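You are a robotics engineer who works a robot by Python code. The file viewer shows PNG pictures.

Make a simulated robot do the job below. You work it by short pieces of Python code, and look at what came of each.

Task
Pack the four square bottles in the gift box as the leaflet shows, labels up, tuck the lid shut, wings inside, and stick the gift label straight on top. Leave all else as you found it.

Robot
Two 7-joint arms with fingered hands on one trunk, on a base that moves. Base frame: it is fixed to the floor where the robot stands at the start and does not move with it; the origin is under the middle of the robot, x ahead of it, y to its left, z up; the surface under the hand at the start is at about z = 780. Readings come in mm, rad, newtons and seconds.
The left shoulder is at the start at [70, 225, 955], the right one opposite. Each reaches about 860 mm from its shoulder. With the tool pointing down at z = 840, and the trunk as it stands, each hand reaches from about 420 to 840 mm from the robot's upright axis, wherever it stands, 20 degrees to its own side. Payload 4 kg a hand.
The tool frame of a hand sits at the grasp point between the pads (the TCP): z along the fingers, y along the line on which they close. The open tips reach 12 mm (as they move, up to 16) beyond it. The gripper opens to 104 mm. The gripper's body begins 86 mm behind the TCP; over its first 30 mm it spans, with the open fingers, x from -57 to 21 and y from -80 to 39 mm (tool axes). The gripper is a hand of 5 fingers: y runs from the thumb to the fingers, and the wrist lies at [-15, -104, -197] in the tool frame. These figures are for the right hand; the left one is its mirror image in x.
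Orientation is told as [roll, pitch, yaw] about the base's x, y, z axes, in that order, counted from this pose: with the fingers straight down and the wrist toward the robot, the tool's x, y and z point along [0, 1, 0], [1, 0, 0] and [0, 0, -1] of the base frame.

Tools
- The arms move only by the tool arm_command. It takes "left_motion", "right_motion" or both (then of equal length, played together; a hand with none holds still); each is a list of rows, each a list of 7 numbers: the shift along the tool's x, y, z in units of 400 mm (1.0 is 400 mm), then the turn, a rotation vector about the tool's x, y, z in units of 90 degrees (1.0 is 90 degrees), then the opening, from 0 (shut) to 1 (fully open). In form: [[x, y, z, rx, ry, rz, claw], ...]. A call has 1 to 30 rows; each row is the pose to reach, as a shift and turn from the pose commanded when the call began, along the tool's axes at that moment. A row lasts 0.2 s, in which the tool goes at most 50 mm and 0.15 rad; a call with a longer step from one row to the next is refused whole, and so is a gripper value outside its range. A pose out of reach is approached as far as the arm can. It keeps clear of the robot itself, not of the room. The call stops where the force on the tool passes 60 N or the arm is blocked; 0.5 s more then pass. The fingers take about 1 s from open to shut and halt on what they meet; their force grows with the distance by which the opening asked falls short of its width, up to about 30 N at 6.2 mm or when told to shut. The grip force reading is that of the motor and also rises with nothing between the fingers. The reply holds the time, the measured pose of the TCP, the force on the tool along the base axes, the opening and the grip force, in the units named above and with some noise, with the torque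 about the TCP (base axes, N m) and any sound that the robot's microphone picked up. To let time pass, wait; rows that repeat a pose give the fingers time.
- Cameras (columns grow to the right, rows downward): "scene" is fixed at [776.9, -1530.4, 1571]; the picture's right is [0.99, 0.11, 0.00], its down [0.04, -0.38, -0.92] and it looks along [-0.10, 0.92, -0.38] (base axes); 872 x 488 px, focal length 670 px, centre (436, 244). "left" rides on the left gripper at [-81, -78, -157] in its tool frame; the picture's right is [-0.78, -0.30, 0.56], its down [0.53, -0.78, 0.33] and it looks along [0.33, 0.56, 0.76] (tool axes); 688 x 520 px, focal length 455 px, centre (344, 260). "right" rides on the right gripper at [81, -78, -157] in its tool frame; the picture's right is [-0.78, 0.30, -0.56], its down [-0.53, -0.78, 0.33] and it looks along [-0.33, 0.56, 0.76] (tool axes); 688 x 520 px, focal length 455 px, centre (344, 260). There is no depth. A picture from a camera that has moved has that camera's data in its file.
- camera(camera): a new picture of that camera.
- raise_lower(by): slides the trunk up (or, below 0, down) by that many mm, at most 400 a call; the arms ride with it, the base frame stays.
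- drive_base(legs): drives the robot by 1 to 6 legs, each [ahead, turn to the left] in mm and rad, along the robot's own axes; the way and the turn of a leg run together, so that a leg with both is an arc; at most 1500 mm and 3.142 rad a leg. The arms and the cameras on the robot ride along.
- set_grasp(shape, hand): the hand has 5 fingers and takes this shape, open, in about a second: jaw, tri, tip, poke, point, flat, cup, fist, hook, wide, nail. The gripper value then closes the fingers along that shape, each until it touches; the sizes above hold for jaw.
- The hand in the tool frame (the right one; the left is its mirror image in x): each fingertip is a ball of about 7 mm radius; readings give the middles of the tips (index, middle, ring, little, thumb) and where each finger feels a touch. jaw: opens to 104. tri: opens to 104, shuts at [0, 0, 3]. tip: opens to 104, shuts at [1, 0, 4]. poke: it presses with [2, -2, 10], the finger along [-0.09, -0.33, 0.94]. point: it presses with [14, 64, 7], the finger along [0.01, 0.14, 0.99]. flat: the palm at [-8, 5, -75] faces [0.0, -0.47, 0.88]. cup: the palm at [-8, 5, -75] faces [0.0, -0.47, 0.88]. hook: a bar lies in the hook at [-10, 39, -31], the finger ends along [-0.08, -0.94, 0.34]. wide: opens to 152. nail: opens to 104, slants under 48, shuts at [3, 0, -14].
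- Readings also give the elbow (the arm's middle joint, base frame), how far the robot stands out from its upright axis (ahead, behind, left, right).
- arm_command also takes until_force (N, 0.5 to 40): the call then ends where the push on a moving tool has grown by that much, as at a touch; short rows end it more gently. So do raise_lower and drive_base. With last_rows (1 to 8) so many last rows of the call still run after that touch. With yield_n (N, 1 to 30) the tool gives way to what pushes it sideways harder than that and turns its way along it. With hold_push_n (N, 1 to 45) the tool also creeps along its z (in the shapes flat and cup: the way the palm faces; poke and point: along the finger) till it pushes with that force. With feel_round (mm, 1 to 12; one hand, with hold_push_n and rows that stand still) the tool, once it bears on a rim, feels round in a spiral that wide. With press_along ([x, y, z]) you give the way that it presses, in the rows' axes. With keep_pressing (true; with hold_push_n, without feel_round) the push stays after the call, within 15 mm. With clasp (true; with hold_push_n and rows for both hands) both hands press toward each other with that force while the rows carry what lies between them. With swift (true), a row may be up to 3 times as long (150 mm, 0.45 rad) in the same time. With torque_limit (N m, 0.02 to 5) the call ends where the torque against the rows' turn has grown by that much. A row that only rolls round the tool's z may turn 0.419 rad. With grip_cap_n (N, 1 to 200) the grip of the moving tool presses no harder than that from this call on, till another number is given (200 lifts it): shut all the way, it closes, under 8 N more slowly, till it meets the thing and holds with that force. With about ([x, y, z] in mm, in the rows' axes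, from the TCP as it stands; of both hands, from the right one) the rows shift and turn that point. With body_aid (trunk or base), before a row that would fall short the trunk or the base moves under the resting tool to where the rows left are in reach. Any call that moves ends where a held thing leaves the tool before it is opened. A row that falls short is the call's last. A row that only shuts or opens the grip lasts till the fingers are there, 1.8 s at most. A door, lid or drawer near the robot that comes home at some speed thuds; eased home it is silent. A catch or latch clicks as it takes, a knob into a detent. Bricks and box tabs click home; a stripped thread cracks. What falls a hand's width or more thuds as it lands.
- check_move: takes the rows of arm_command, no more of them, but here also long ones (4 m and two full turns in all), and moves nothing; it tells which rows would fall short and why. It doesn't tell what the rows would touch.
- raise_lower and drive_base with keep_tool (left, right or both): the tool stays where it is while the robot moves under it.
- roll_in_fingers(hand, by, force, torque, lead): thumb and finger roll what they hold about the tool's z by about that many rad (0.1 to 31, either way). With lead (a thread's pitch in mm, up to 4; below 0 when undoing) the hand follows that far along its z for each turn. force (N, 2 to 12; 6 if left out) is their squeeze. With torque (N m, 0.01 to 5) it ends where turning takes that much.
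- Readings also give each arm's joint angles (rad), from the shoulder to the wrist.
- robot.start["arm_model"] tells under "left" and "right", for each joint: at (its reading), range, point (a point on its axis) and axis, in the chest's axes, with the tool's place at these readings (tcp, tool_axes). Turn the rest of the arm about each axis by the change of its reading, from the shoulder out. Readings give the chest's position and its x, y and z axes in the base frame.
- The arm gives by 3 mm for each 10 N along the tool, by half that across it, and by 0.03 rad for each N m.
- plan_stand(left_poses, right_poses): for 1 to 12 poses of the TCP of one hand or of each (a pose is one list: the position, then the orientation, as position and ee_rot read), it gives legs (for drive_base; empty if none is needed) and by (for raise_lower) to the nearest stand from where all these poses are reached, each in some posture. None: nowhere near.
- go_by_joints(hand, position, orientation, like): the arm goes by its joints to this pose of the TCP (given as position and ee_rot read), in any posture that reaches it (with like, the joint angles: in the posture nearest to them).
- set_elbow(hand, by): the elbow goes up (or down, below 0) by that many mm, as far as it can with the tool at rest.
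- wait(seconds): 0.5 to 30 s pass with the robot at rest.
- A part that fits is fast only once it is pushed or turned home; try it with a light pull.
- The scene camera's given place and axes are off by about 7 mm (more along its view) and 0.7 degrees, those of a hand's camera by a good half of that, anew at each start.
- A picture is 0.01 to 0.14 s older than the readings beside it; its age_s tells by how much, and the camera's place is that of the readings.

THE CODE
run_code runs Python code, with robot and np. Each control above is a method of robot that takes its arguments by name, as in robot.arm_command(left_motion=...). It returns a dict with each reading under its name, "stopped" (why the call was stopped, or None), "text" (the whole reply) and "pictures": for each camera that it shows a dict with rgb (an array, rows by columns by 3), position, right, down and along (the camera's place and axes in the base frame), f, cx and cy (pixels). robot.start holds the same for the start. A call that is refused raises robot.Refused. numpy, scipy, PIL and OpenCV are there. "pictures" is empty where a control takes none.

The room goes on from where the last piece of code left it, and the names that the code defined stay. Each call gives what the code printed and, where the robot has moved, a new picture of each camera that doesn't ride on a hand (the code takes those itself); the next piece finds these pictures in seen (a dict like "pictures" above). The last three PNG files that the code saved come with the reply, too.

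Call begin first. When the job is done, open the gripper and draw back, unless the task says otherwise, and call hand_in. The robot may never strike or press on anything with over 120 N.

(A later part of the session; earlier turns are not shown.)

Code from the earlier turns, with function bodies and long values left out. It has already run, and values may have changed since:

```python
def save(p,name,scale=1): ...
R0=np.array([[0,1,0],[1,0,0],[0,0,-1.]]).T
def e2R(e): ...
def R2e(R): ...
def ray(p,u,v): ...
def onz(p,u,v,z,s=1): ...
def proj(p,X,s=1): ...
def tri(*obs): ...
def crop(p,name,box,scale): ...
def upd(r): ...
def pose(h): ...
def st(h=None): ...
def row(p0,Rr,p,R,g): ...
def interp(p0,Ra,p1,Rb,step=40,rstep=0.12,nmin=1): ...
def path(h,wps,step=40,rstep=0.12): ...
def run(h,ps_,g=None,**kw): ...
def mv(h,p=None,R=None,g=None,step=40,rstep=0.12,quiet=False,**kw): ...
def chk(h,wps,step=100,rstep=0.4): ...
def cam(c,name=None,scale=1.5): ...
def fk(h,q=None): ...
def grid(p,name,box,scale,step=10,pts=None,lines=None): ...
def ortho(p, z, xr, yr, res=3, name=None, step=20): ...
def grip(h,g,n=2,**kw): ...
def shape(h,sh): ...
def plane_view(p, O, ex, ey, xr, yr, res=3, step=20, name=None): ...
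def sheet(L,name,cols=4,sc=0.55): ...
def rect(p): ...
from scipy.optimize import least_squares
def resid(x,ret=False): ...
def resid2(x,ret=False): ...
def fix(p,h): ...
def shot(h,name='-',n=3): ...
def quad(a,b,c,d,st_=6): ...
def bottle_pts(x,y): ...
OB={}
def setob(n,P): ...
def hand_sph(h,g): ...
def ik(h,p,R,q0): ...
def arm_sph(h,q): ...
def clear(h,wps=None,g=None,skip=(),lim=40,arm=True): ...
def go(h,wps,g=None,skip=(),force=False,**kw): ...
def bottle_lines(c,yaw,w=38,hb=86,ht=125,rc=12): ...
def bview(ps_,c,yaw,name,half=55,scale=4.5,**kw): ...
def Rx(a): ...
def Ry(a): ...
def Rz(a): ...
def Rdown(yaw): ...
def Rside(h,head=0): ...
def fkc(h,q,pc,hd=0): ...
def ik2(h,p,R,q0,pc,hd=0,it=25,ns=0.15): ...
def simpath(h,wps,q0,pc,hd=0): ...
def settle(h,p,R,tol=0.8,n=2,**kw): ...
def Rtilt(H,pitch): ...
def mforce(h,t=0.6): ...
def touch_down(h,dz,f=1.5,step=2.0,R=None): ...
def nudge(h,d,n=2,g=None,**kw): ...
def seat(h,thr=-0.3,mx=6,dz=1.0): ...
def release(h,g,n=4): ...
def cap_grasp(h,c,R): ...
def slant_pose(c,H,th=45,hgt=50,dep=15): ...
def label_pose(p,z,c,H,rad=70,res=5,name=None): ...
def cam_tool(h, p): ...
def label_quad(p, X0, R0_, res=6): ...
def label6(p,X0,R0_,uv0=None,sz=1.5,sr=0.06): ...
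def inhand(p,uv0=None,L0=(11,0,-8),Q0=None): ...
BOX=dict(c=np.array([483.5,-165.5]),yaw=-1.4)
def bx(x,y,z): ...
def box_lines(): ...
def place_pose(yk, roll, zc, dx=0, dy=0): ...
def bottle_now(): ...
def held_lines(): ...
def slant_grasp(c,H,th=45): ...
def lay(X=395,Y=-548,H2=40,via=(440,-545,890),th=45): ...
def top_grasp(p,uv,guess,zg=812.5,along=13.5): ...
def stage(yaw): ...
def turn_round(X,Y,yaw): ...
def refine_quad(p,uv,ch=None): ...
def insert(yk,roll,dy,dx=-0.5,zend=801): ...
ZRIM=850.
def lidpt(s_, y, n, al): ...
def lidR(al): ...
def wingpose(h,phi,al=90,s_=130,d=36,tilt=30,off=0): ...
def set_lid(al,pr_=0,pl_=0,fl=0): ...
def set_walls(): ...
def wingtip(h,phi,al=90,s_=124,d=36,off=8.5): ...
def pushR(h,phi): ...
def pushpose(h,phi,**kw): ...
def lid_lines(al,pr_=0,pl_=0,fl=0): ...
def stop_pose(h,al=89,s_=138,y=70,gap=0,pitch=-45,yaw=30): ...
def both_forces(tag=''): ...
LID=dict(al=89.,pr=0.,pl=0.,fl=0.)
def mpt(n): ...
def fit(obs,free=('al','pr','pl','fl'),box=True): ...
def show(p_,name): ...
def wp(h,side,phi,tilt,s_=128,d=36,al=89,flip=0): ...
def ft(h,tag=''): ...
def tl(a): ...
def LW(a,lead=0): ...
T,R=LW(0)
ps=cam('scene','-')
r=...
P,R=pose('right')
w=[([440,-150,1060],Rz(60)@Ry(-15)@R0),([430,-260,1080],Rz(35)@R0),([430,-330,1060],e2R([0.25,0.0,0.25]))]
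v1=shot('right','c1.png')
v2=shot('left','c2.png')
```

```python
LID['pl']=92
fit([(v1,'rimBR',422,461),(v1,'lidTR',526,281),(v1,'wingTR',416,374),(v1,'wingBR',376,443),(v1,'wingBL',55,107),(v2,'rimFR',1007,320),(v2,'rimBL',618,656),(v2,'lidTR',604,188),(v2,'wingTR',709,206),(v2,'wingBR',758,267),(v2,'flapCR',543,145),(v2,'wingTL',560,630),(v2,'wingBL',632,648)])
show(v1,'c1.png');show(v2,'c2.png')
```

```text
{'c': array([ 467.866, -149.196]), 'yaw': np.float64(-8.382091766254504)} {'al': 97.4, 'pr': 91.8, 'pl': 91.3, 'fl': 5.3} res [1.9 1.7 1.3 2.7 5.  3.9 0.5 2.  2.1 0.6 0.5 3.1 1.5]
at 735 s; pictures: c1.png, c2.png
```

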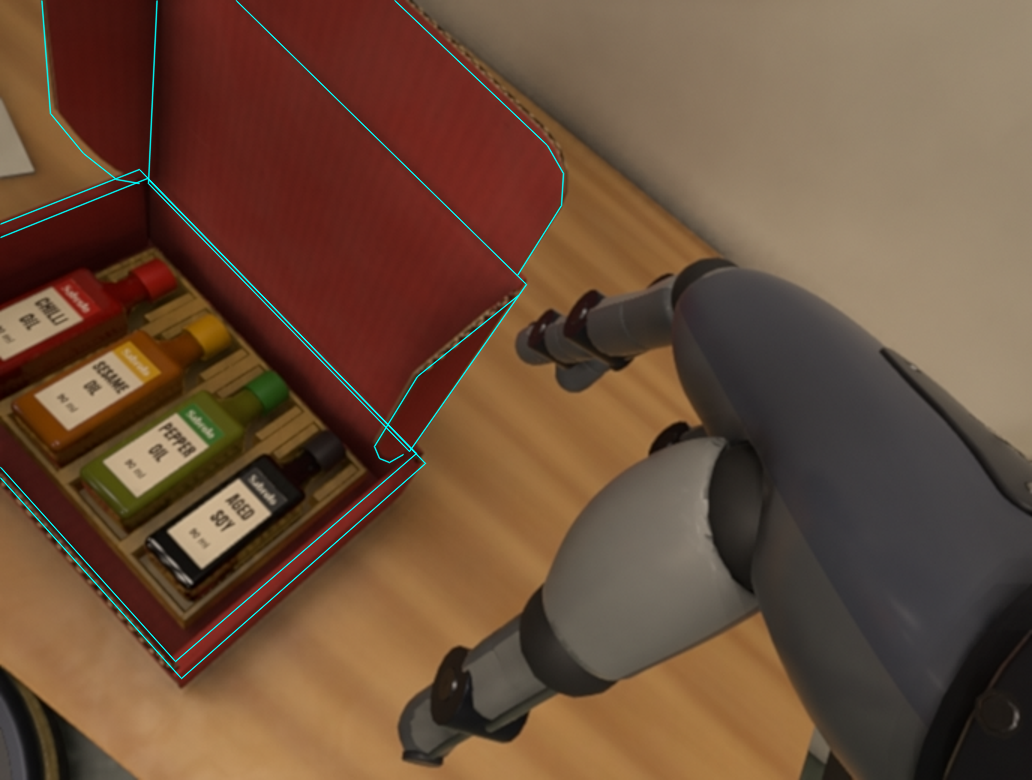

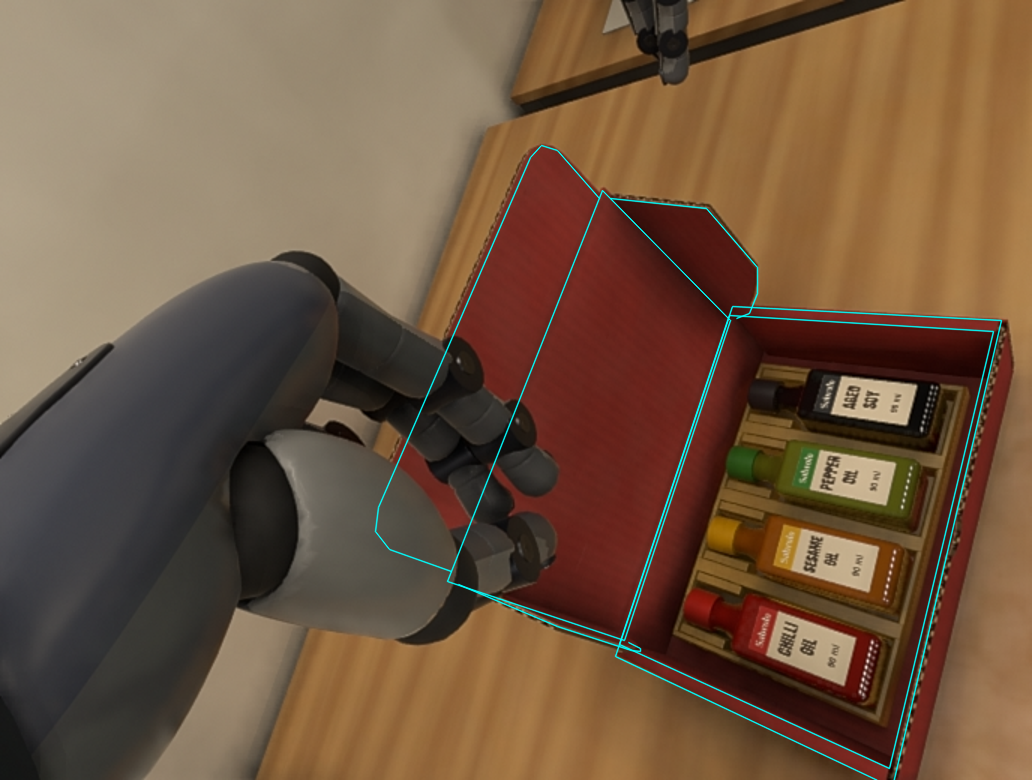

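```python
go('left',[([520,120,1220],Rz(-50)@R0)])
AL=LID['al']
def fp(f,tilt=40,d=43,y=-30,al=None,lead=0,off=0):
    al=AL if al is None else al
    Rf=lidR(al)@Ry(-f)
    return lidpt(164,y,0,al)+Rf@np.array([off,0,d]),lidR(al)@Ry(-f-lead)@Rx(tilt)@R0
for cz in (1000,1100,1200,1275):
  for tilt in (20,45,60):
    A=[0,20,40,60,80,100,110]
    o=simpath('right',[fp(a,tilt) for a in A],np.array([1.5,1.2,-1.3,2,1.5,-1.2,0.4]),np.array([27,0,cz]))
    print(cz,tilt,[(round(e),round(float(m),2)) for q,e,m in o],'q6',[round(float(q[5]),1) for q,e,m in o],fkc('right',o[-2][0],np.array([27,0,cz]))[0][3].round())
for tilt in (20,45,60):
    Hs=hand_sph('right',5);out=[]
    for a in (0,60,90,100,110):
        T,R=fp(a,tilt);X=T+Hs[:,:3]@R.T;out.append([round(float((OB[n].query(X)[0]-Hs[:,3]).min())) for n in ('wingR','walls','table')])
    print(tilt,out)
```

```text
left t=737.0 p [ 522.   116.8 1222. ] e [-0.001 -0.005 -0.879] F [ 1.5 -0.2 -0.8] T [0.01 0.   0.05] gap 2.5 gf 0.0 | stop: None
clear: {} ikerr 0.0 elbow [ 292.  464. 1397.] q [ 2.14  0.87 -1.83  1.94  1.86 -0.97  0.18]
1000 20 [(0, 0.49), (0, 0.47), (0, 0.17), (21, 0.0), (48, 0.0), (11, 0.0), (0, 0.2)] q6 [-1.5, -1.3, -1.2, -1.2, -1.2, -1.2, -1.3] [ 215. -527.  935.]
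1000 45 [(0, 0.7), (0, 0.43), (0, 0.21), (0, 0.09), (0, 0.08), (0, 0.17), (0, 0.14)] q6 [-1.2, -1.0, -0.7, -0.5, -0.6, -0.8, -0.9] [ 163. -542.  932.]
1000 60 [(0, 0.62), (0, 0.42), (0, 0.27), (0, 0.22), (0, 0.24), (0, 0.34), (0, 0.52)] q6 [-1.0, -0.7, -0.3, -0.1, 0.1, 0.5, 0.7] [ 157. -426.  744.]
1100 20 [(0, 0.62), (0, 0.3), (0, 0.05), (35, 0.0), (22, 0.0), (0, 0.13), (0, 0.41)] q6 [-1.4, -1.2, -1.2, -1.2, -1.2, -1.3, -1.3] [ 205. -513.  979.]
1100 45 [(0, 0.55), (0, 0.31), (0, 0.15), (0, 0.11), (0, 0.15), (0, 0.12), (0, 0.11)] q6 [-1.0, -0.7, -0.5, -0.5, -0.7, -0.9, -1.1] [ 164. -529.  988.]
1100 60 [(0, 0.52), (0, 0.35), (0, 0.26), (0, 0.25), (0, 0.32), (0, 0.47), (0, 0.68)] q6 [-0.7, -0.4, -0.2, -0.0, 0.3, 0.7, 0.9] [ 118. -387.  813.]
1200 20 [(0, 0.53), (0, 0.24), (0, 0.06), (0, 0.04), (0, 0.13), (0, 0.38), (0, 0.57)] q6 [-1.3, -1.1, -1.1, -1.1, -1.2, -1.3, -1.4] [ 189. -488. 1021.]
1200 45 [(0, 0.5), (0, 0.3), (0, 0.21), (0, 0.21), (0, 0.04), (0, 0.03), (0, 0.09)] q6 [-0.8, -0.5, -0.4, -0.3, -0.7, -1.1, -1.3] [ 174. -506. 1044.]
1200 60 [(0, 0.51), (0, 0.38), (0, 0.35), (0, 0.38), (0, 0.5), (0, 0.7), (0, 0.85)] q6 [-0.5, -0.2, -0.1, 0.2, 0.6, 1.0, 1.2] [ 105. -387.  912.]
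1275 20 [(0, 0.52), (0, 0.26), (0, 0.15), (0, 0.16), (0, 0.32), (0, 0.57), (0, 0.48)] q6 [-1.1, -1.0, -1.0, -1.1, -1.2, -1.4, -1.5] [ 178. -459. 1056.]
1275 45 [(0, 0.54), (0, 0.37), (0, 0.32), (0, 0.36), (0, 0.51), (0, 0.48), (0, 0.5)] q6 [-0.6, -0.4, -0.3, 0.1, 0.7, 1.1, 1.3] [  74. -256.  947.]
1275 60 [(0, 0.58), (0, 0.48), (0, 0.47), (0, 0.54), (0, 0.69), (0, 0.86), (0, 0.66)] q6 [-0.3, -0.1, 0.1, 0.4, 0.8, 1.1, 1.3] [ 122. -401.  996.]
20 [[80, 212, 260], [68, 180, 243], [47, 58, 117], [40, 15, 77], [33, -28, 40]]
45 [[54, 203, 258], [50, 148, 212], [22, 51, 110], [12, 26, 79], [3, 9, 52]]
60 [[43, 188, 251], [27, 132, 186], [4, 64, 104], [-2, 49, 81], [-10, 27, 61]]
at 737 s; pictures: scene
```

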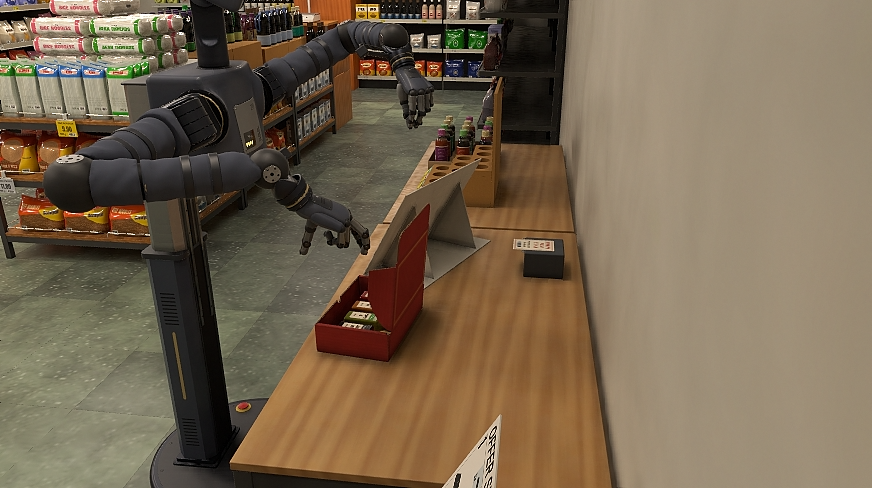

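```python
def FP(f,lead=0): return fp(f,45,d=42,y=0,lead=lead)
T,R=FP(3)
w=[([480,-260,1130],Rz(-5)@Rx(35)@R0),(T-R[:,2]*55,R),(T,R)]
seq=((15,12),(30,12),(45,10),(60,8),(75,6),(90,3),(102,-3))
t=chk('right',w+[FP(*a) for a in seq],rstep=0.3).split('\n')[0];print(t)
if 'every' in t:
    go('right',w[:2],g=34/104)
    r=mv('right',T,R,step=6,until_force=3)
    if not r['stopped']:
        r=grip('right',0,n=3,grip_cap_n=25);ft('right')
        for a,ld in seq:
            r=mv('right',*FP(a,ld),step=5,rstep=0.06,quiet=True,until_force=15);ft('right',a)
            if r['stopped']: print(r['stopped']);break
        clear('right',skip=['lid'])
p=shot('right','c1.png');ps=cam('scene','-');crop(ps,'c3.png',(280,150,510,380),4)
```

```text
every row is in reach
right t=739.2 p [ 567.2 -203.9 1092.5] e [ 0.795  0.077 -0.145] F [-1.1 -0.6  0.4] T [-0.01  0.03  0.01] gap 33.4 gf 0.0 | stop: None
clear: {('hand', 'lid'): (18.2, 'wp', 0, 'sph', 14)} ikerr 0.0 elbow [ 220. -530. 1309.] q [ 1.89  1.22 -2.11  2.01  1.35 -0.4   1.36]
right t=741.2 p [ 567.  -185.  1074.4] e [ 0.785  0.078 -0.146] F [-0.3 -0.1 -0.7] T [ 0.   -0.02  0.03] gap 33.4 gf 0.0 | stop: stopped in row 7 (right hand): the force on the tool changed by as much as was asked; the commanded pose now lies on the row's line, as far along as the tool got
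at 741 s; pictures: scene, c1.png, c3.png
```

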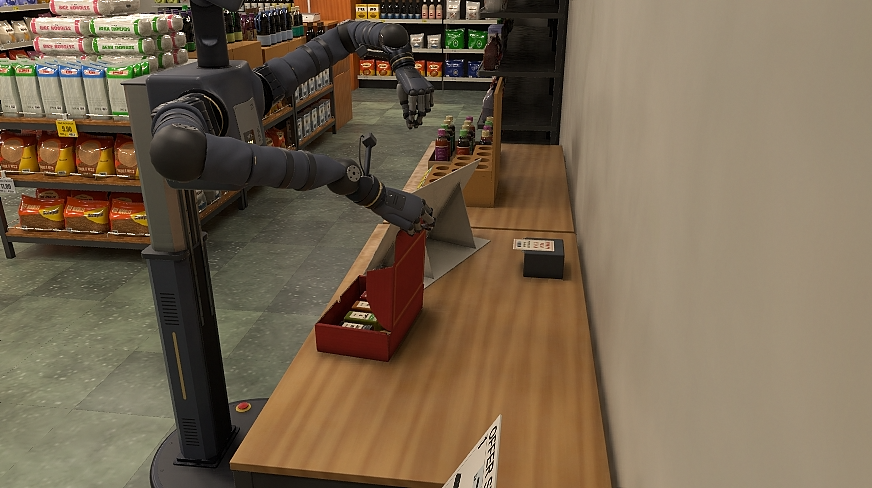

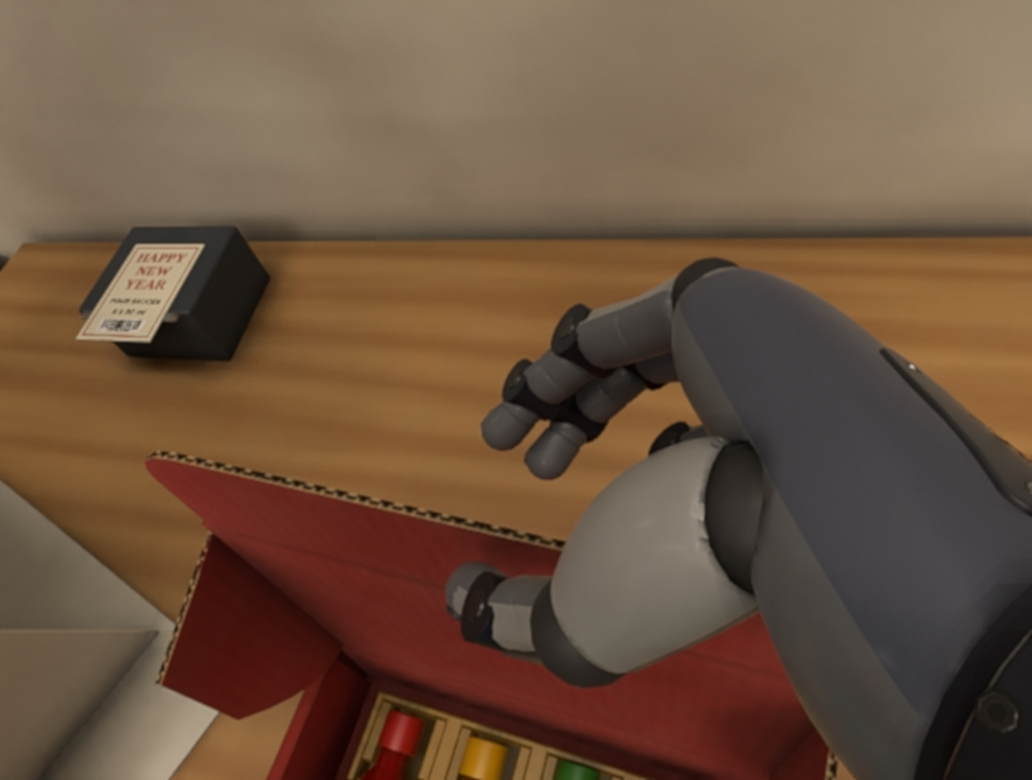

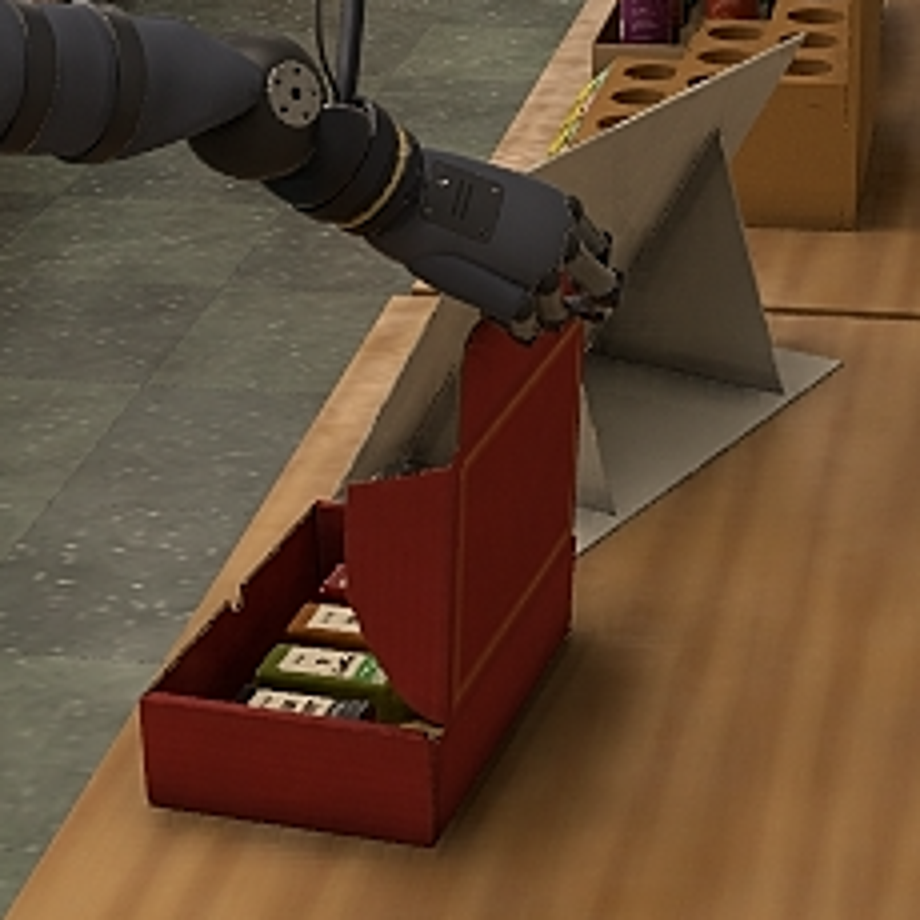

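```python
P,R=pose('right');mv('right',P+[0,-15,45],None,step=12)
shape('right','jaw');grip('right',34/104)
def FP(f,lead=0): return fp(f,28,d=45,y=-10,lead=lead)
T,R=FP(3)
w=[(T-R[:,2]*55,R),(T,R)]
seq=((15,12),(30,12),(45,10),(60,6),(75,2),(90,-3),(102,-10))
t=chk('right',w+[FP(*a) for a in seq],rstep=0.3).split('\n')[0];print(t)
if 'every' in t:
    go('right',w[:1],g=34/104)
    r=mv('right',T,R,step=6,until_force=3)
    if not r['stopped']:
        r=grip('right',0,n=3,grip_cap_n=25);ft('right')
        for a,ld in seq:
            r=mv('right',*FP(a,ld),step=5,rstep=0.06,quiet=True,until_force=15);ft('right',a)
            if r['stopped']: print(r['stopped']);break
        clear('right',skip=['lid'])
p=shot('right','c1.png');ps=cam('scene','-');crop(ps,'c3.png',(280,150,510,380),4)
```

```text
right t=742.5 p [ 568.1 -199.1 1118.3] e [ 0.785  0.078 -0.146] F [-0.2 -0.7 -0.1] T [-0.02 -0.02 -0.03] gap 33.4 gf 0.1 | stop: None
every row is in reach
right t=746.1 p [ 568.7 -199.3 1107.9] e [ 0.488  0.078 -0.15 ] F [-0.5 -0.5 -0.4] T [0.03 0.   0.  ] gap 33.6 gf 0.1 | stop: None
clear: {('hand', 'lid'): (30.8, 'wp', 0, 'sph', 4)} ikerr 0.0 elbow [ 251. -512. 1340.] q [ 2.    1.1  -2.09  2.03  1.27 -0.74  1.42]
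right t=748.7 p [ 567.1 -175.4 1054.1] e [ 0.486  0.077 -0.143] F [ 0.   0.4 -0.7] T [-0.01  0.   -0.03] gap 33.6 gf 0.2 | stop: None
 F [0.36 0.89 0.13] T [-0.02 -0.07  0.24] gap 0.0 [[4.6, 0.5, 4.6], [-10.5, -1.0, 2.4], [-27.9, -0.6, 0.7], [-44.0, -1.6, -11.9], [-0.5, -3.8, 3.4]]
15 F [-0.71 -0.64 -3.41] T [0.02 0.12 0.14] gap 0.0 [[6.0, 0.3, 2.6], [-9.6, -1.3, 2.2], [-25.7, -3.2, -1.4], [-42.3, -1.6, -13.0], [1.0, -3.2, 2.8]]
30 F [-1.07 -0.51  0.01] T [0.03 0.3  0.2 ] gap 0.0 [[7.5, 7.4, -15.4], [-10.7, -1.7, 2.4], [-25.6, -2.9, -2.2], [-42.2, -1.4, -13.7], [-0.4, -3.4, 4.1]]
45 F [-1.43 -1.42  3.36] T [0.04 0.36 0.19] gap 0.0 [[9.5, 9.3, -13.8], [-10.7, -1.3, 0.0], [-27.2, -5.1, -2.1], [-42.5, -2.3, -13.8], [0.0, -2.7, 4.4]]
60 F [-2.08 -5.06 10.7 ] T [-0.2   0.14  0.19] gap 0.0 [[6.1, 2.7, 3.8], [-10.7, 0.2, 1.7], [-26.5, -2.3, -0.7], [-42.9, -1.0, -12.8], [-0.3, -1.8, 3.1]]
75 F [-1.12 -2.16 11.64] T [-0.54 -0.08  0.03] gap 0.0 [[4.8, -0.1, 3.9], [-11.3, -1.0, 4.6], [-29.4, -1.1, 0.9], [-43.7, -0.6, -10.6], [-1.6, -3.7, 2.2]]
90 F [-0.72  0.32 11.55] T [-0.56 -0.16 -0.04] gap 0.0 [[5.7, -1.6, 3.6], [-11.0, -0.4, 4.3], [-27.8, 0.2, 1.7], [-44.4, -0.1, -10.8], [-1.1, -4.4, 2.1]]
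102 F [-0.47 -0.44 15.15] T [-0.68 -0.35 -0.22] gap 0.0 [[6.0, -1.7, 4.4], [-11.0, 0.0, 4.6], [-27.7, 1.0, 1.7], [-44.8, 1.1, -9.9], [0.5, -5.0, 1.9]]
clear: {('hand', 'walls'): (37.1, 'wp', 0, 'sph', 23), ('arm', 'walls'): (31.7, 'wp', 0, 'sph', 23)} ikerr 0.0 elbow [ 273. -461. 1139.] q [ 0.93  0.85 -2.04  1.78 -1.57 -1.62  2.48]
at 765 s; pictures: scene, c1.png, c3.png
```

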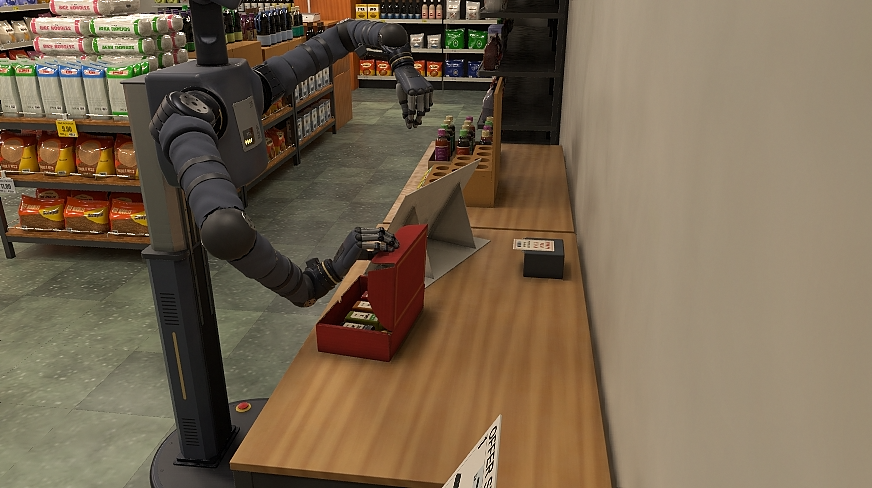

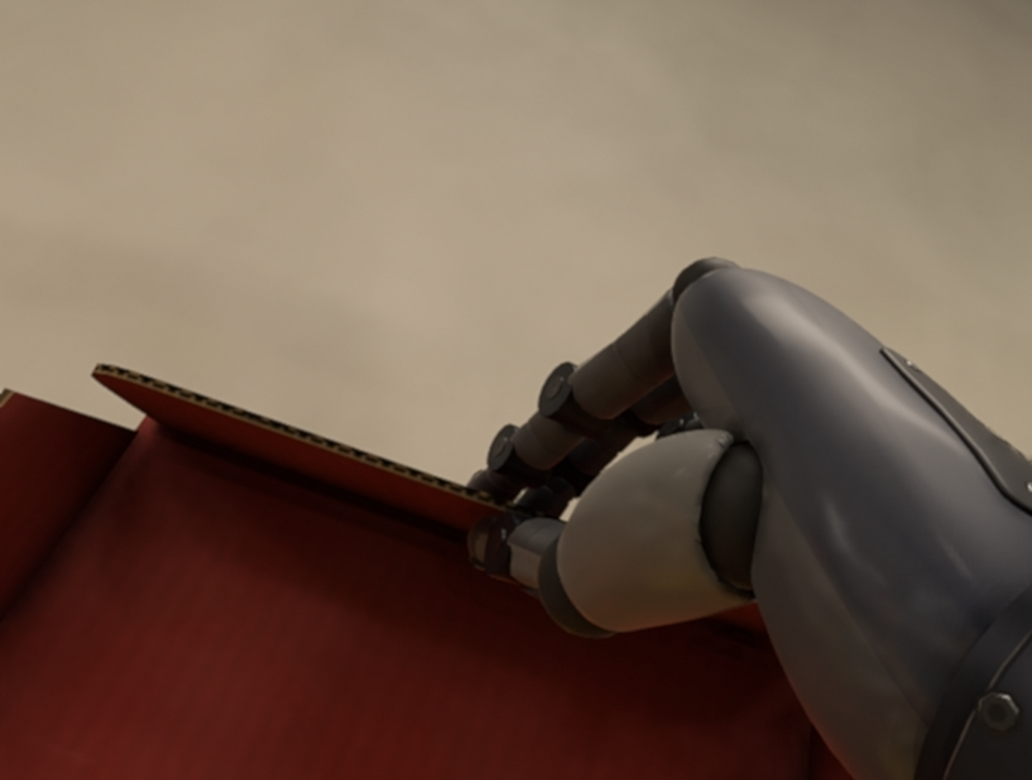

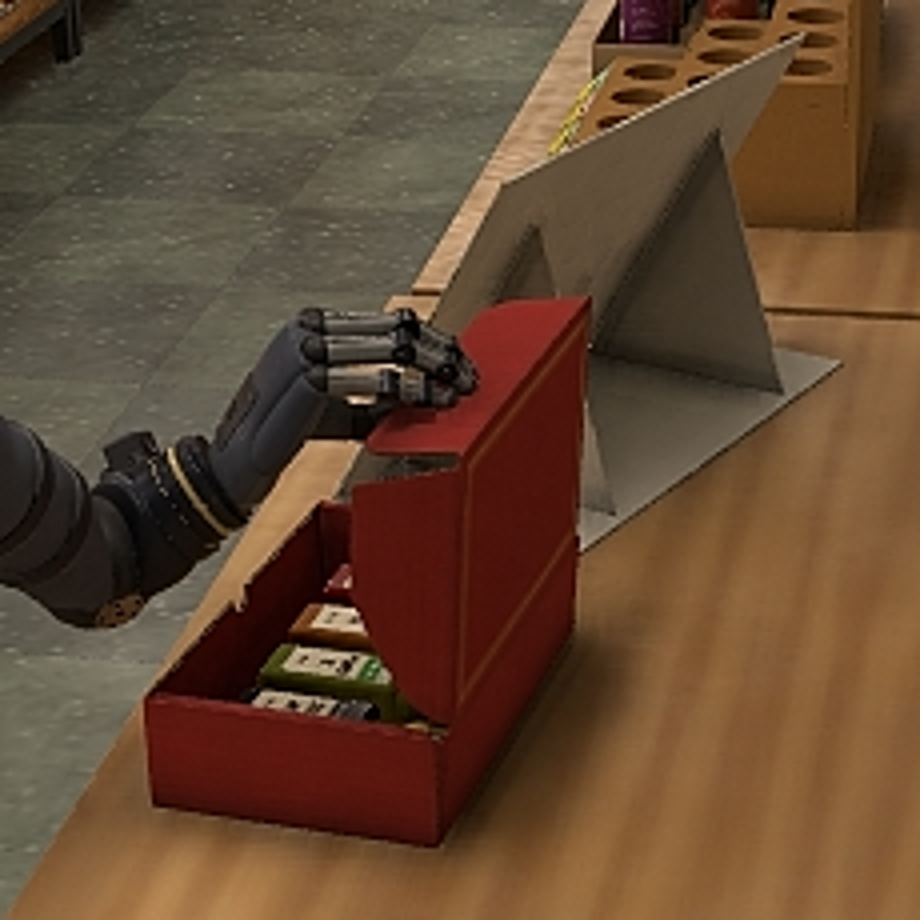

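```python
st('right'); st('left')
print(LID, AL, BOX)
```

```text
right t=765.0 p [ 519.1 -166.6 1010.3] e [ 0.449 -1.485 -0.108] F [-0.3  1.1 14.4] T [-0.68 -0.35 -0.22] gap 0.0 gf 25.0 | stop: None
left t=765.0 p [ 521.3  118.3 1222.7] e [ 0.    -0.006 -0.878] F [ 0.1  0.3 -0.2] T [ 0.01 -0.03  0.  ] gap 2.5 gf 0.0 | stop: None
{'al': np.float64(97.38762350387981), 'pr': np.float64(91.75426770475447), 'pl': np.float64(91.27955236241507), 'fl': np.float64(5.311769910127247)} 97.38762350387981 {'c': array([ 467.866, -149.196]), 'yaw': np.float64(-8.382091766254504)}
at 765 s; pictures: none, as the robot has not moved
```

```python
for f,l in [(92,-7),(82,-3),(72,0)]:
    p,R=FP(f,l)
    mv('right',p,R,step=6,rstep=0.05)
```

```text
right t=766.0 p [ 521.4 -166.3 1015.9] e [ 0.484 -1.356 -0.149] F [ 0.8  1.  12.5] T [-0.76 -0.32 -0.11] gap 0.0 gf 24.8 | stop: None
right t=766.8 p [ 523.4 -168.  1021.3] e [ 0.492 -1.246 -0.14 ] F [0.5 2.  8.4] T [-0.63 -0.14  0.03] gap 0.0 gf 25.5 | stop: None
right t=767.9 p [ 524.9 -169.2 1030.2] e [ 0.495 -1.113 -0.145] F [ 0.6 -1.2  2.3] T [-0.41 -0.06  0.15] gap 0.0 gf 25.0 | stop: None
at 768 s; pictures: scene
```

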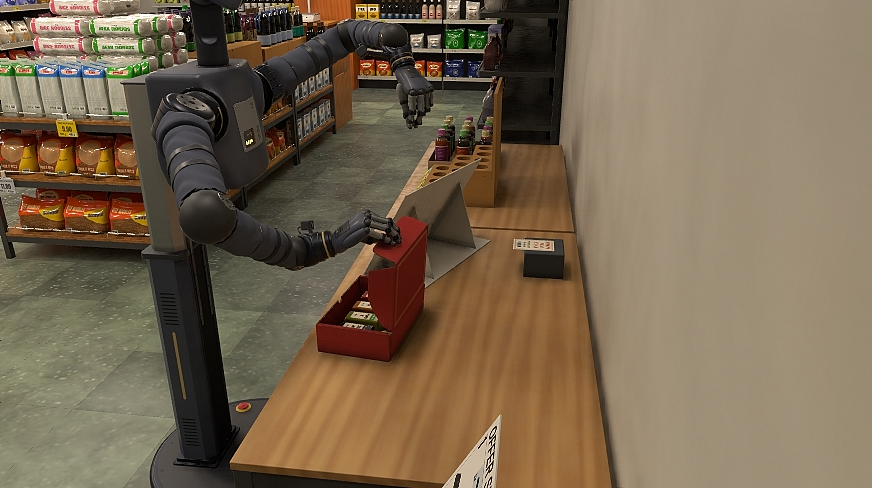

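```python
p,R=FP(65,0)
mv('right',p,R,step=6,rstep=0.05)
release('right',0.3); st('right')
p,R=pose('right')
clear('right',[(p-R[:,2]*70,R)],skip=())
mv('right',p-R[:,2]*70,R,step=15)
a=shot('right','c1.png')
```

```text
right t=768.9 p [ 526.6 -168.7 1035.1] e [ 0.485 -1.003 -0.147] F [ 0.8 -1.3  1.6] T [-0.34 -0.04  0.26] gap 0.0 gf 24.9 | stop: None
right t=771.1 p [ 526.5 -168.5 1034.9] e [ 0.512 -0.996 -0.169] F [-0.1 -0.2 -0.5] T [-0.01  0.   -0.03] gap 31.2 gf 0.0 | stop: None
clear: {('hand', 'lid'): (32.3, 'wp', 0, 'sph', 4)} ikerr 0.0 elbow [ 197. -534. 1220.] q [ 1.1   1.26 -2.06  2.39 -1.17 -1.26  2.38]
right t=772.6 p [ 471.9 -194.6 1068.2] e [ 0.508 -0.996 -0.17 ] F [-0.7  0.2  0.7] T [-0.03  0.02 -0.03] gap 31.6 gf 0.0 | stop: None
at 773 s; pictures: scene, c1.png
```

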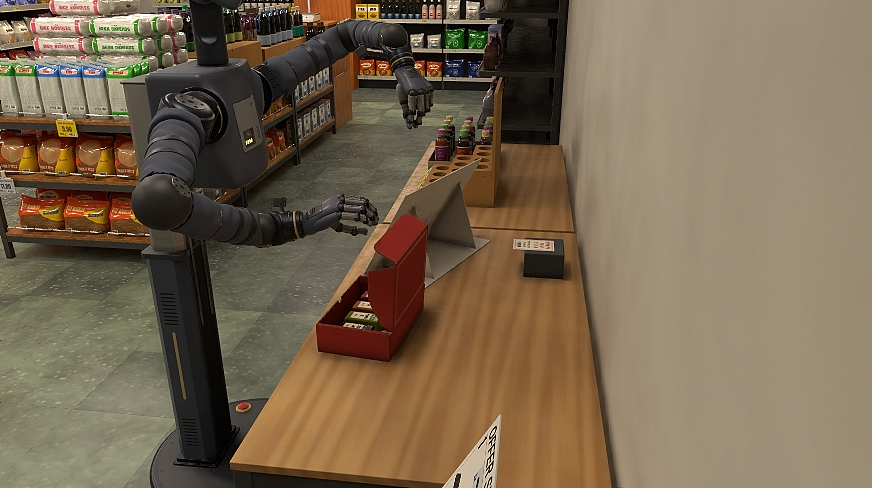

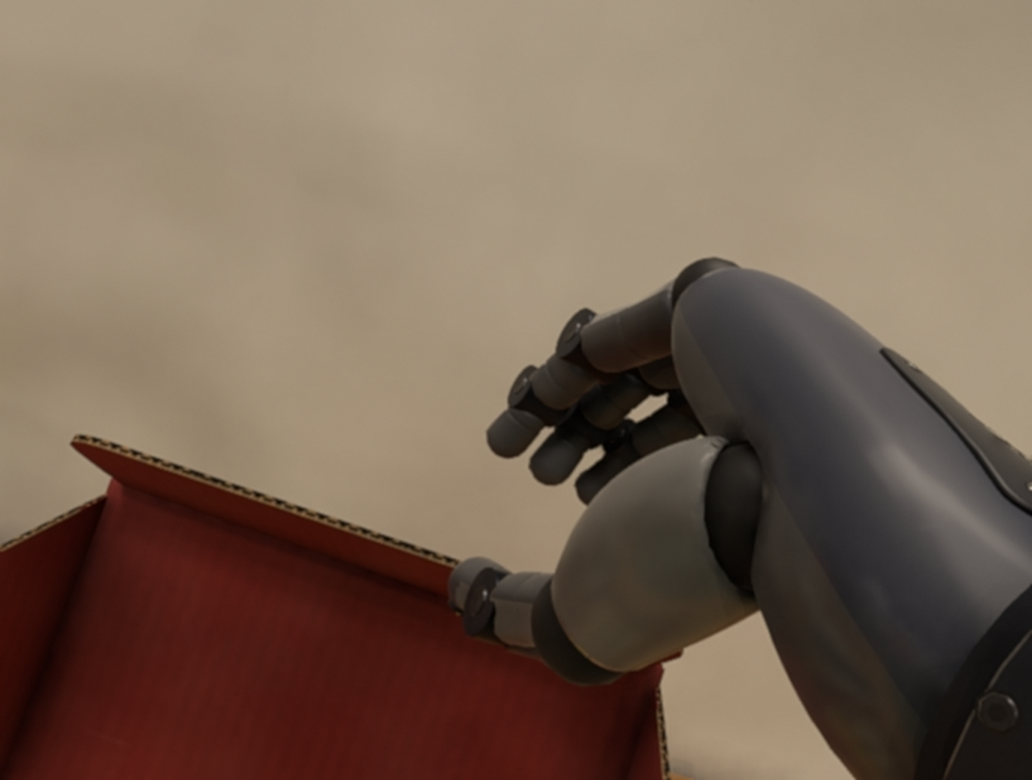

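```python
LID['fl']=62; set_lid(LID['al'],LID['pr'],LID['pl'],LID['fl'])
p,R=pose('right')
W=[([460,-250,1100],e2R([0.4,-0.6,0.0])),([430,-330,1060],e2R([0.25,0,0.25]))]
print(chk('right',W)); clear('right',W)
r=go('right',W)
if r is not None:
    a=shot('right','c1.png'); show(a,'c2.png')
```

```text
right hand would fall short: row 2 (row 2: joint 4 at its end (1 is at the shoulder); short by 24.0 mm and 0.157 rad; another posture of the arm reaches the last pose; with body_aid the robot looks for a place from which the rows are in reach)
right fingertips at the last pose, as now bent (base frame): [[449.0, -316.0, 1058.0], [454.0, -332.0, 1053.0], [458.0, -348.0, 1052.0], [465.0, -365.0, 1061.0], [406.0, -334.0, 1057.0]]
clear: {('hand', 'lid'): (39.0, 'wp', 0, 'sph', 4)} ikerr 2.1 elbow [  75. -553. 1321.] q [ 0.77  1.75 -0.98  2.24  1.58 -0.65  0.35]
NOT MOVED: right hand would fall short: row 2 (row 2: joint 4 at its end (1 is at the shoulder); short by 24.0 mm and 0.157 rad; another posture of the arm reaches the last pose; with body_aid the robot looks for a place from which the rows are in reach)
at 773 s; pictures: scene
```

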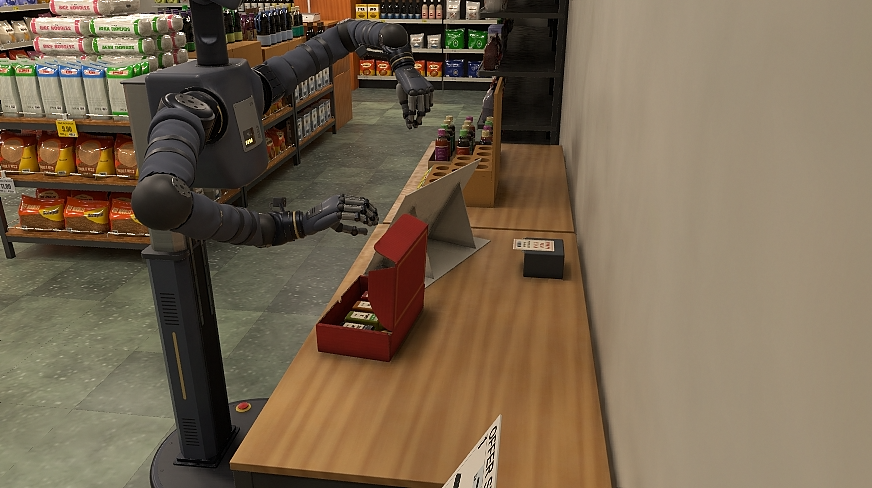

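```python
for W in ([([500,-260,1100],e2R([0.45,-0.8,-0.1])),([500,-330,1090],e2R([0.35,-0.3,0.15])),([470,-340,1060],e2R([0.25,0,0.25]))],):
    print(chk('right',W)); clear('right',W)
    r=go('right',W)
    if r is not None:
        a=shot('right','c1.png'); show(a,'c2.png')
```

```text
every row is in reach
right fingertips at the last pose, as now bent (base frame): [[489.0, -326.0, 1058.0], [494.0, -342.0, 1053.0], [498.0, -358.0, 1052.0], [505.0, -374.0, 1061.0], [446.0, -344.0, 1057.0]]
clear: {('hand', 'lid'): (28.1, 'wp', 1, 'sph', 15)} ikerr 0.4 elbow [ 105. -555. 1292.] q [ 0.74  1.62 -0.89  2.1   1.6  -0.75  0.3 ]
right t=775.4 p [ 470.9 -337.1 1060.6] e [0.253 0.002 0.251] F [0.2 0.6 0.2] T [-0.04  0.   -0.01] gap 31.6 gf 0.2 | stop: None
clear: {} ikerr 0.0 elbow [ 107. -554. 1293.] q [ 0.68  1.62 -0.82  2.1   1.6  -0.74  0.3 ]
at 775 s; pictures: scene, c1.png, c2.png
```

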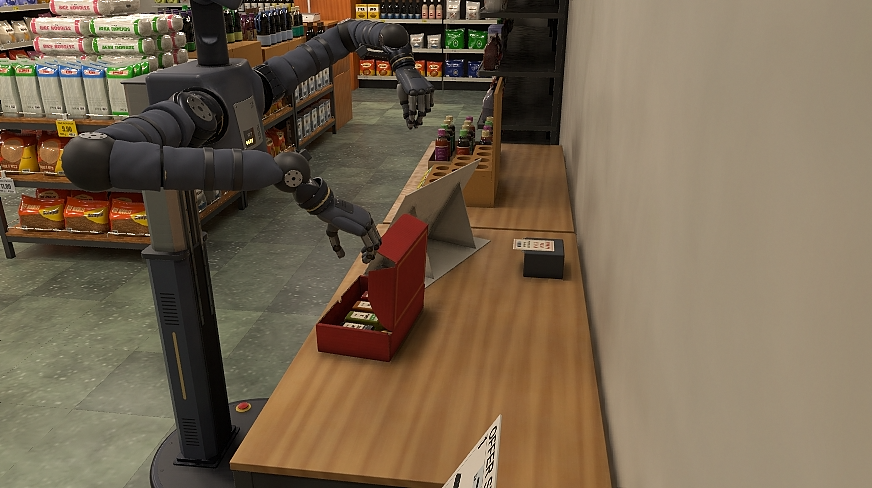

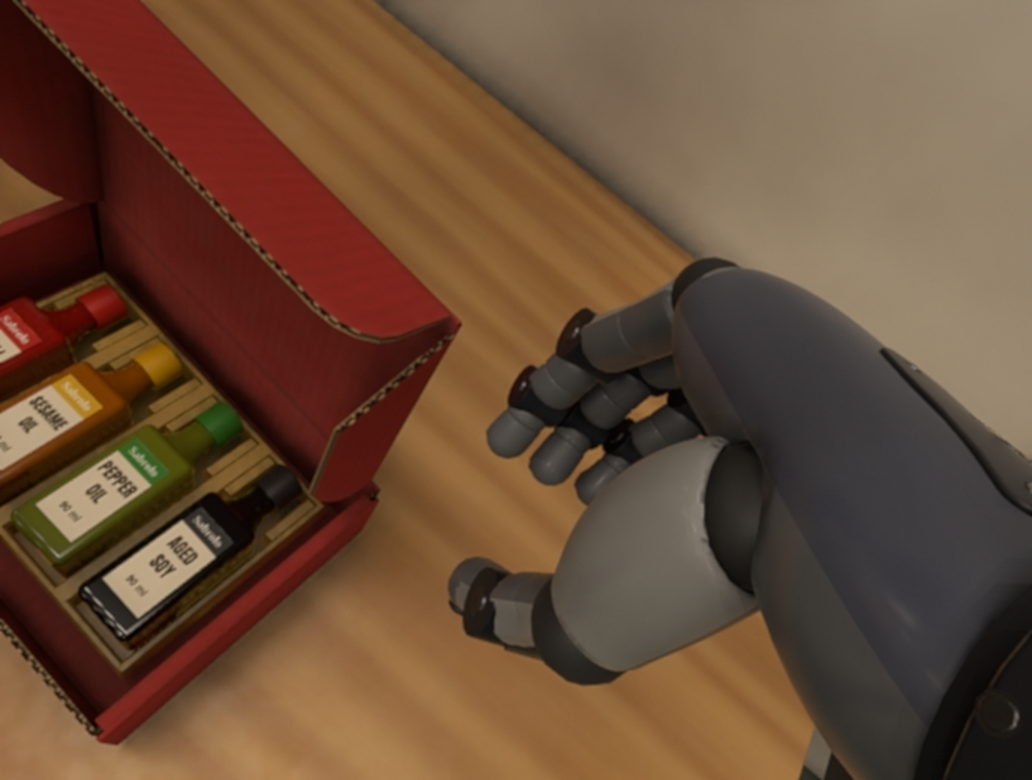

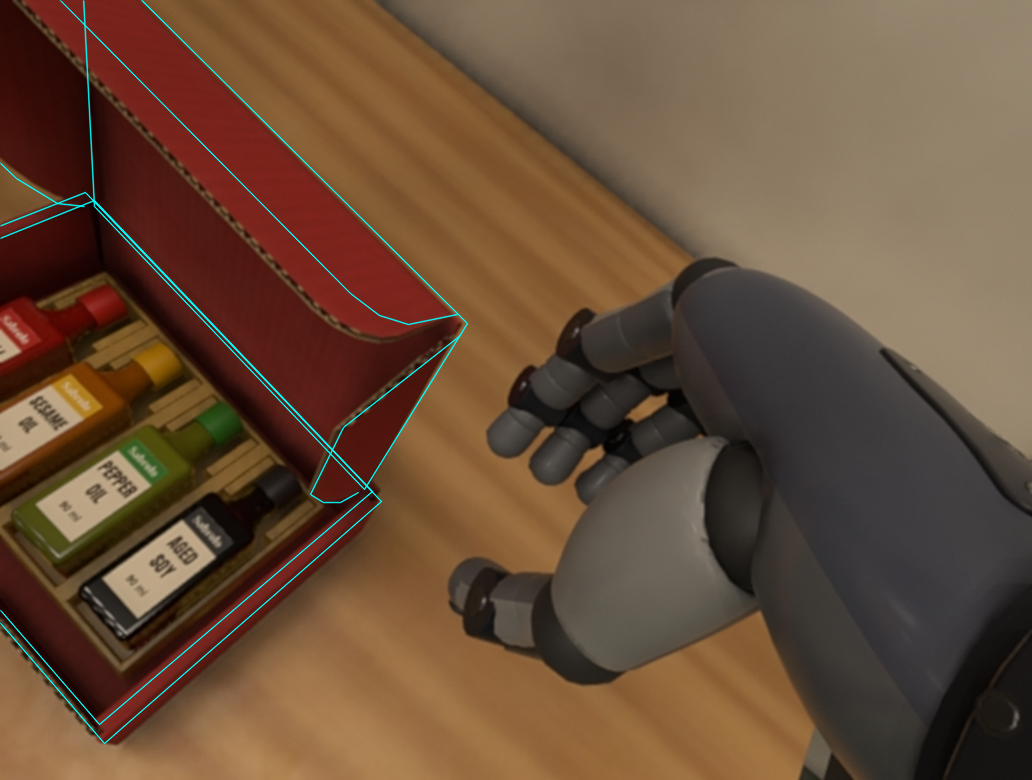

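```python
W=[([450,-60,1140],Rz(-55)@Ry(-5)@R0)]
clear('left',W)
r=go('left',W)
b=shot('left','c1.png'); show(b,'c2.png')
```

```text
clear: {} ikerr 0.0 elbow [ 379.  348. 1406.] q [ 2.    0.44 -1.85  2.12  1.25 -0.76  0.96]
left t=777.2 p [ 450.5  -57.6 1141.4] e [ 0.004 -0.088 -0.965] F [ 0.2 -0.1 -0.2] T [-0.03 -0.06  0.01] gap 2.5 gf 0.1 | stop: None
clear: {} ikerr 0.0 elbow [ 375.  350. 1411.] q [ 2.02  0.44 -1.87  2.12  1.27 -0.74  0.95]
at 777 s; pictures: scene, c1.png, c2.png
```

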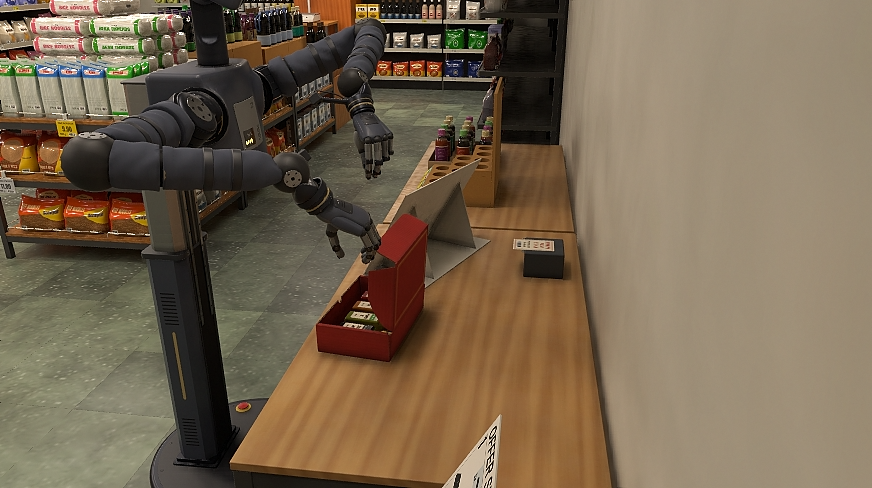

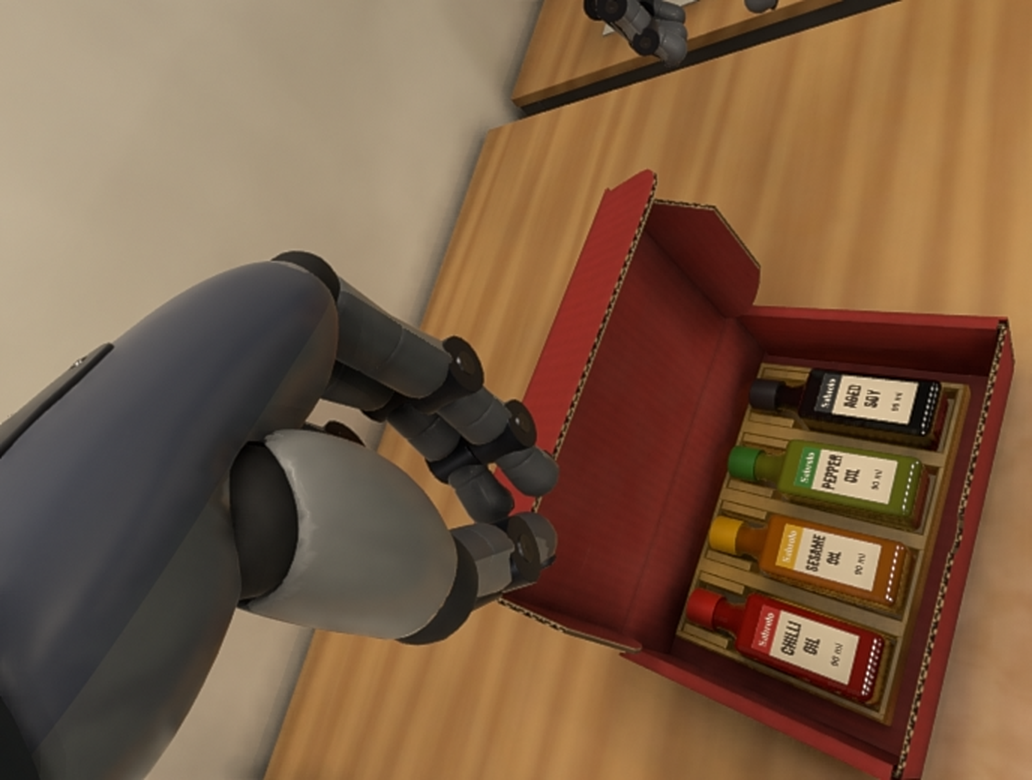

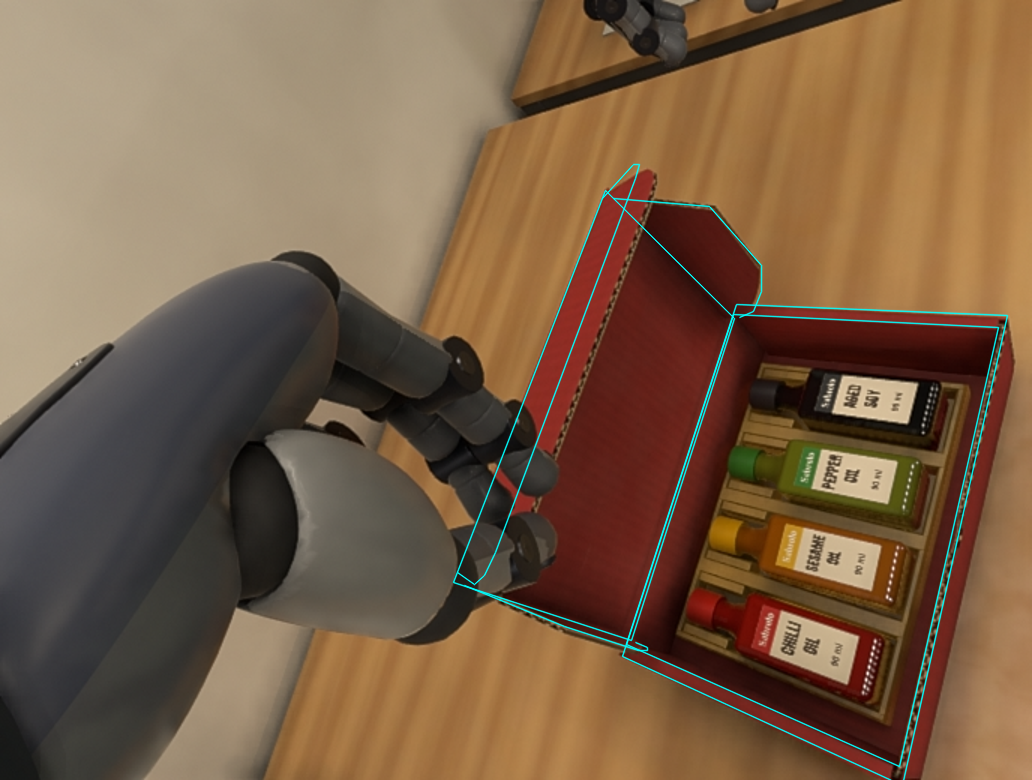

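```python
FLL=61
def mline(n):
    al=LID['al'];f=np.radians(LID['fl'])
    g=lambda t,y:lidpt(164+t*np.cos(f),y,-t*np.sin(f),al)
    return {'flapE':lambda:(g(LID.get('L',FLL),-90),g(LID.get('L',FLL),90)),'crease':lambda:(g(0,-100),g(0,100)),
            'front':lambda:(bx(-87.5,-100,ZRIM),bx(-87.5,100,ZRIM)),
            'outR':lambda:(bx(-80,-134.5,ZRIM),bx(70,-134.5,ZRIM)),'outL':lambda:(bx(-80,134.5,ZRIM),bx(70,134.5,ZRIM)),
            'inR':lambda:(bx(-80,-126.5,ZRIM),bx(70,-126.5,ZRIM)),'inL':lambda:(bx(-80,126.5,ZRIM),bx(70,126.5,ZRIM))}[n]()
LN=('flapE','crease','front','outR','outL','inR','inL')
def fit2(obs,free=('al','pr','pl','fl'),box=True):
    x0=np.r_[BOX['c'],BOX['yaw'],[LID[k_] for k_ in free]]
    def ap(x):
        if box: BOX['c']=x[:2].copy();BOX['yaw']=x[2]
        for k_,v in zip(free,x[3:]): LID[k_]=v
    def res(p_,n,u,v):
        q=np.array([u,v])/1.5
        if n in LN:
            A,B=[np.array(proj(p_,X)) for X in mline(n)];d=(B-A)/np.linalg.norm(B-A)
            return np.array([d[0]*(q-A)[1]-d[1]*(q-A)[0],0])
        return proj(p_,mpt(n))-q
    def f(x):
        ap(x);return np.r_[np.ravel([res(*o) for o in obs]),(x-x0)*0.01]
    so=least_squares(f,x0,loss='soft_l1',f_scale=2);ap(so.x)
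    print({k_:np.round(v,1) for k_,v in BOX.items()},{k_:round(float(v),1) for k_,v in LID.items()},'res',np.linalg.norm(so.fun[:2*len(obs)].reshape(-1,2),axis=1).round(1))
    set_lid(LID['al'],LID['pr'],LID['pl'],LID['fl']);set_walls()
LID['L']=61
obs=[(a,'flapE',22,8),(a,'flapE',150,133),(a,'flapE',285,278),(a,'lidTR',461,324),(a,'crease',143,0),(a,'wingTR',336,430),(a,'rimFR',103,742),(a,'rimBR',378,499),(a,'trayFR',122,674),(a,'trayBL',106,273),
     (b,'flapE',643,221),(b,'flapE',602,330),(b,'flapE',566,430),(b,'lidTR',608,189),(b,'crease',530,378),(b,'wingTR',715,207),(b,'wingBR',760,266),(b,'rimFR',1008,319),(b,'rimBL',621,655),(b,'trayFR',969,385),(b,'trayFL',888,725),(b,'trayBL',678,636),(b,'wingTL',566,630)]
fit2(obs,free=('al','pr','pl','fl','L'))
show(a,'c1.png');show(b,'c2.png')
```

```text
{'c': array([ 468.4, -148.3]), 'yaw': np.float64(-8.7)} {'al': 96.6, 'pr': 91.6, 'pl': 90.8, 'fl': 69.5, 'L': 64.7} res [1.1 2.2 0.6 1.1 2.3 1.3 2.  2.  0.5 0.4 0.1 0.3 0.5 0.7 2.6 1.4 1.9 1.1 1.7 1.7 2.5 0.5 0.3]
at 777 s; pictures: c1.png, c2.png
```

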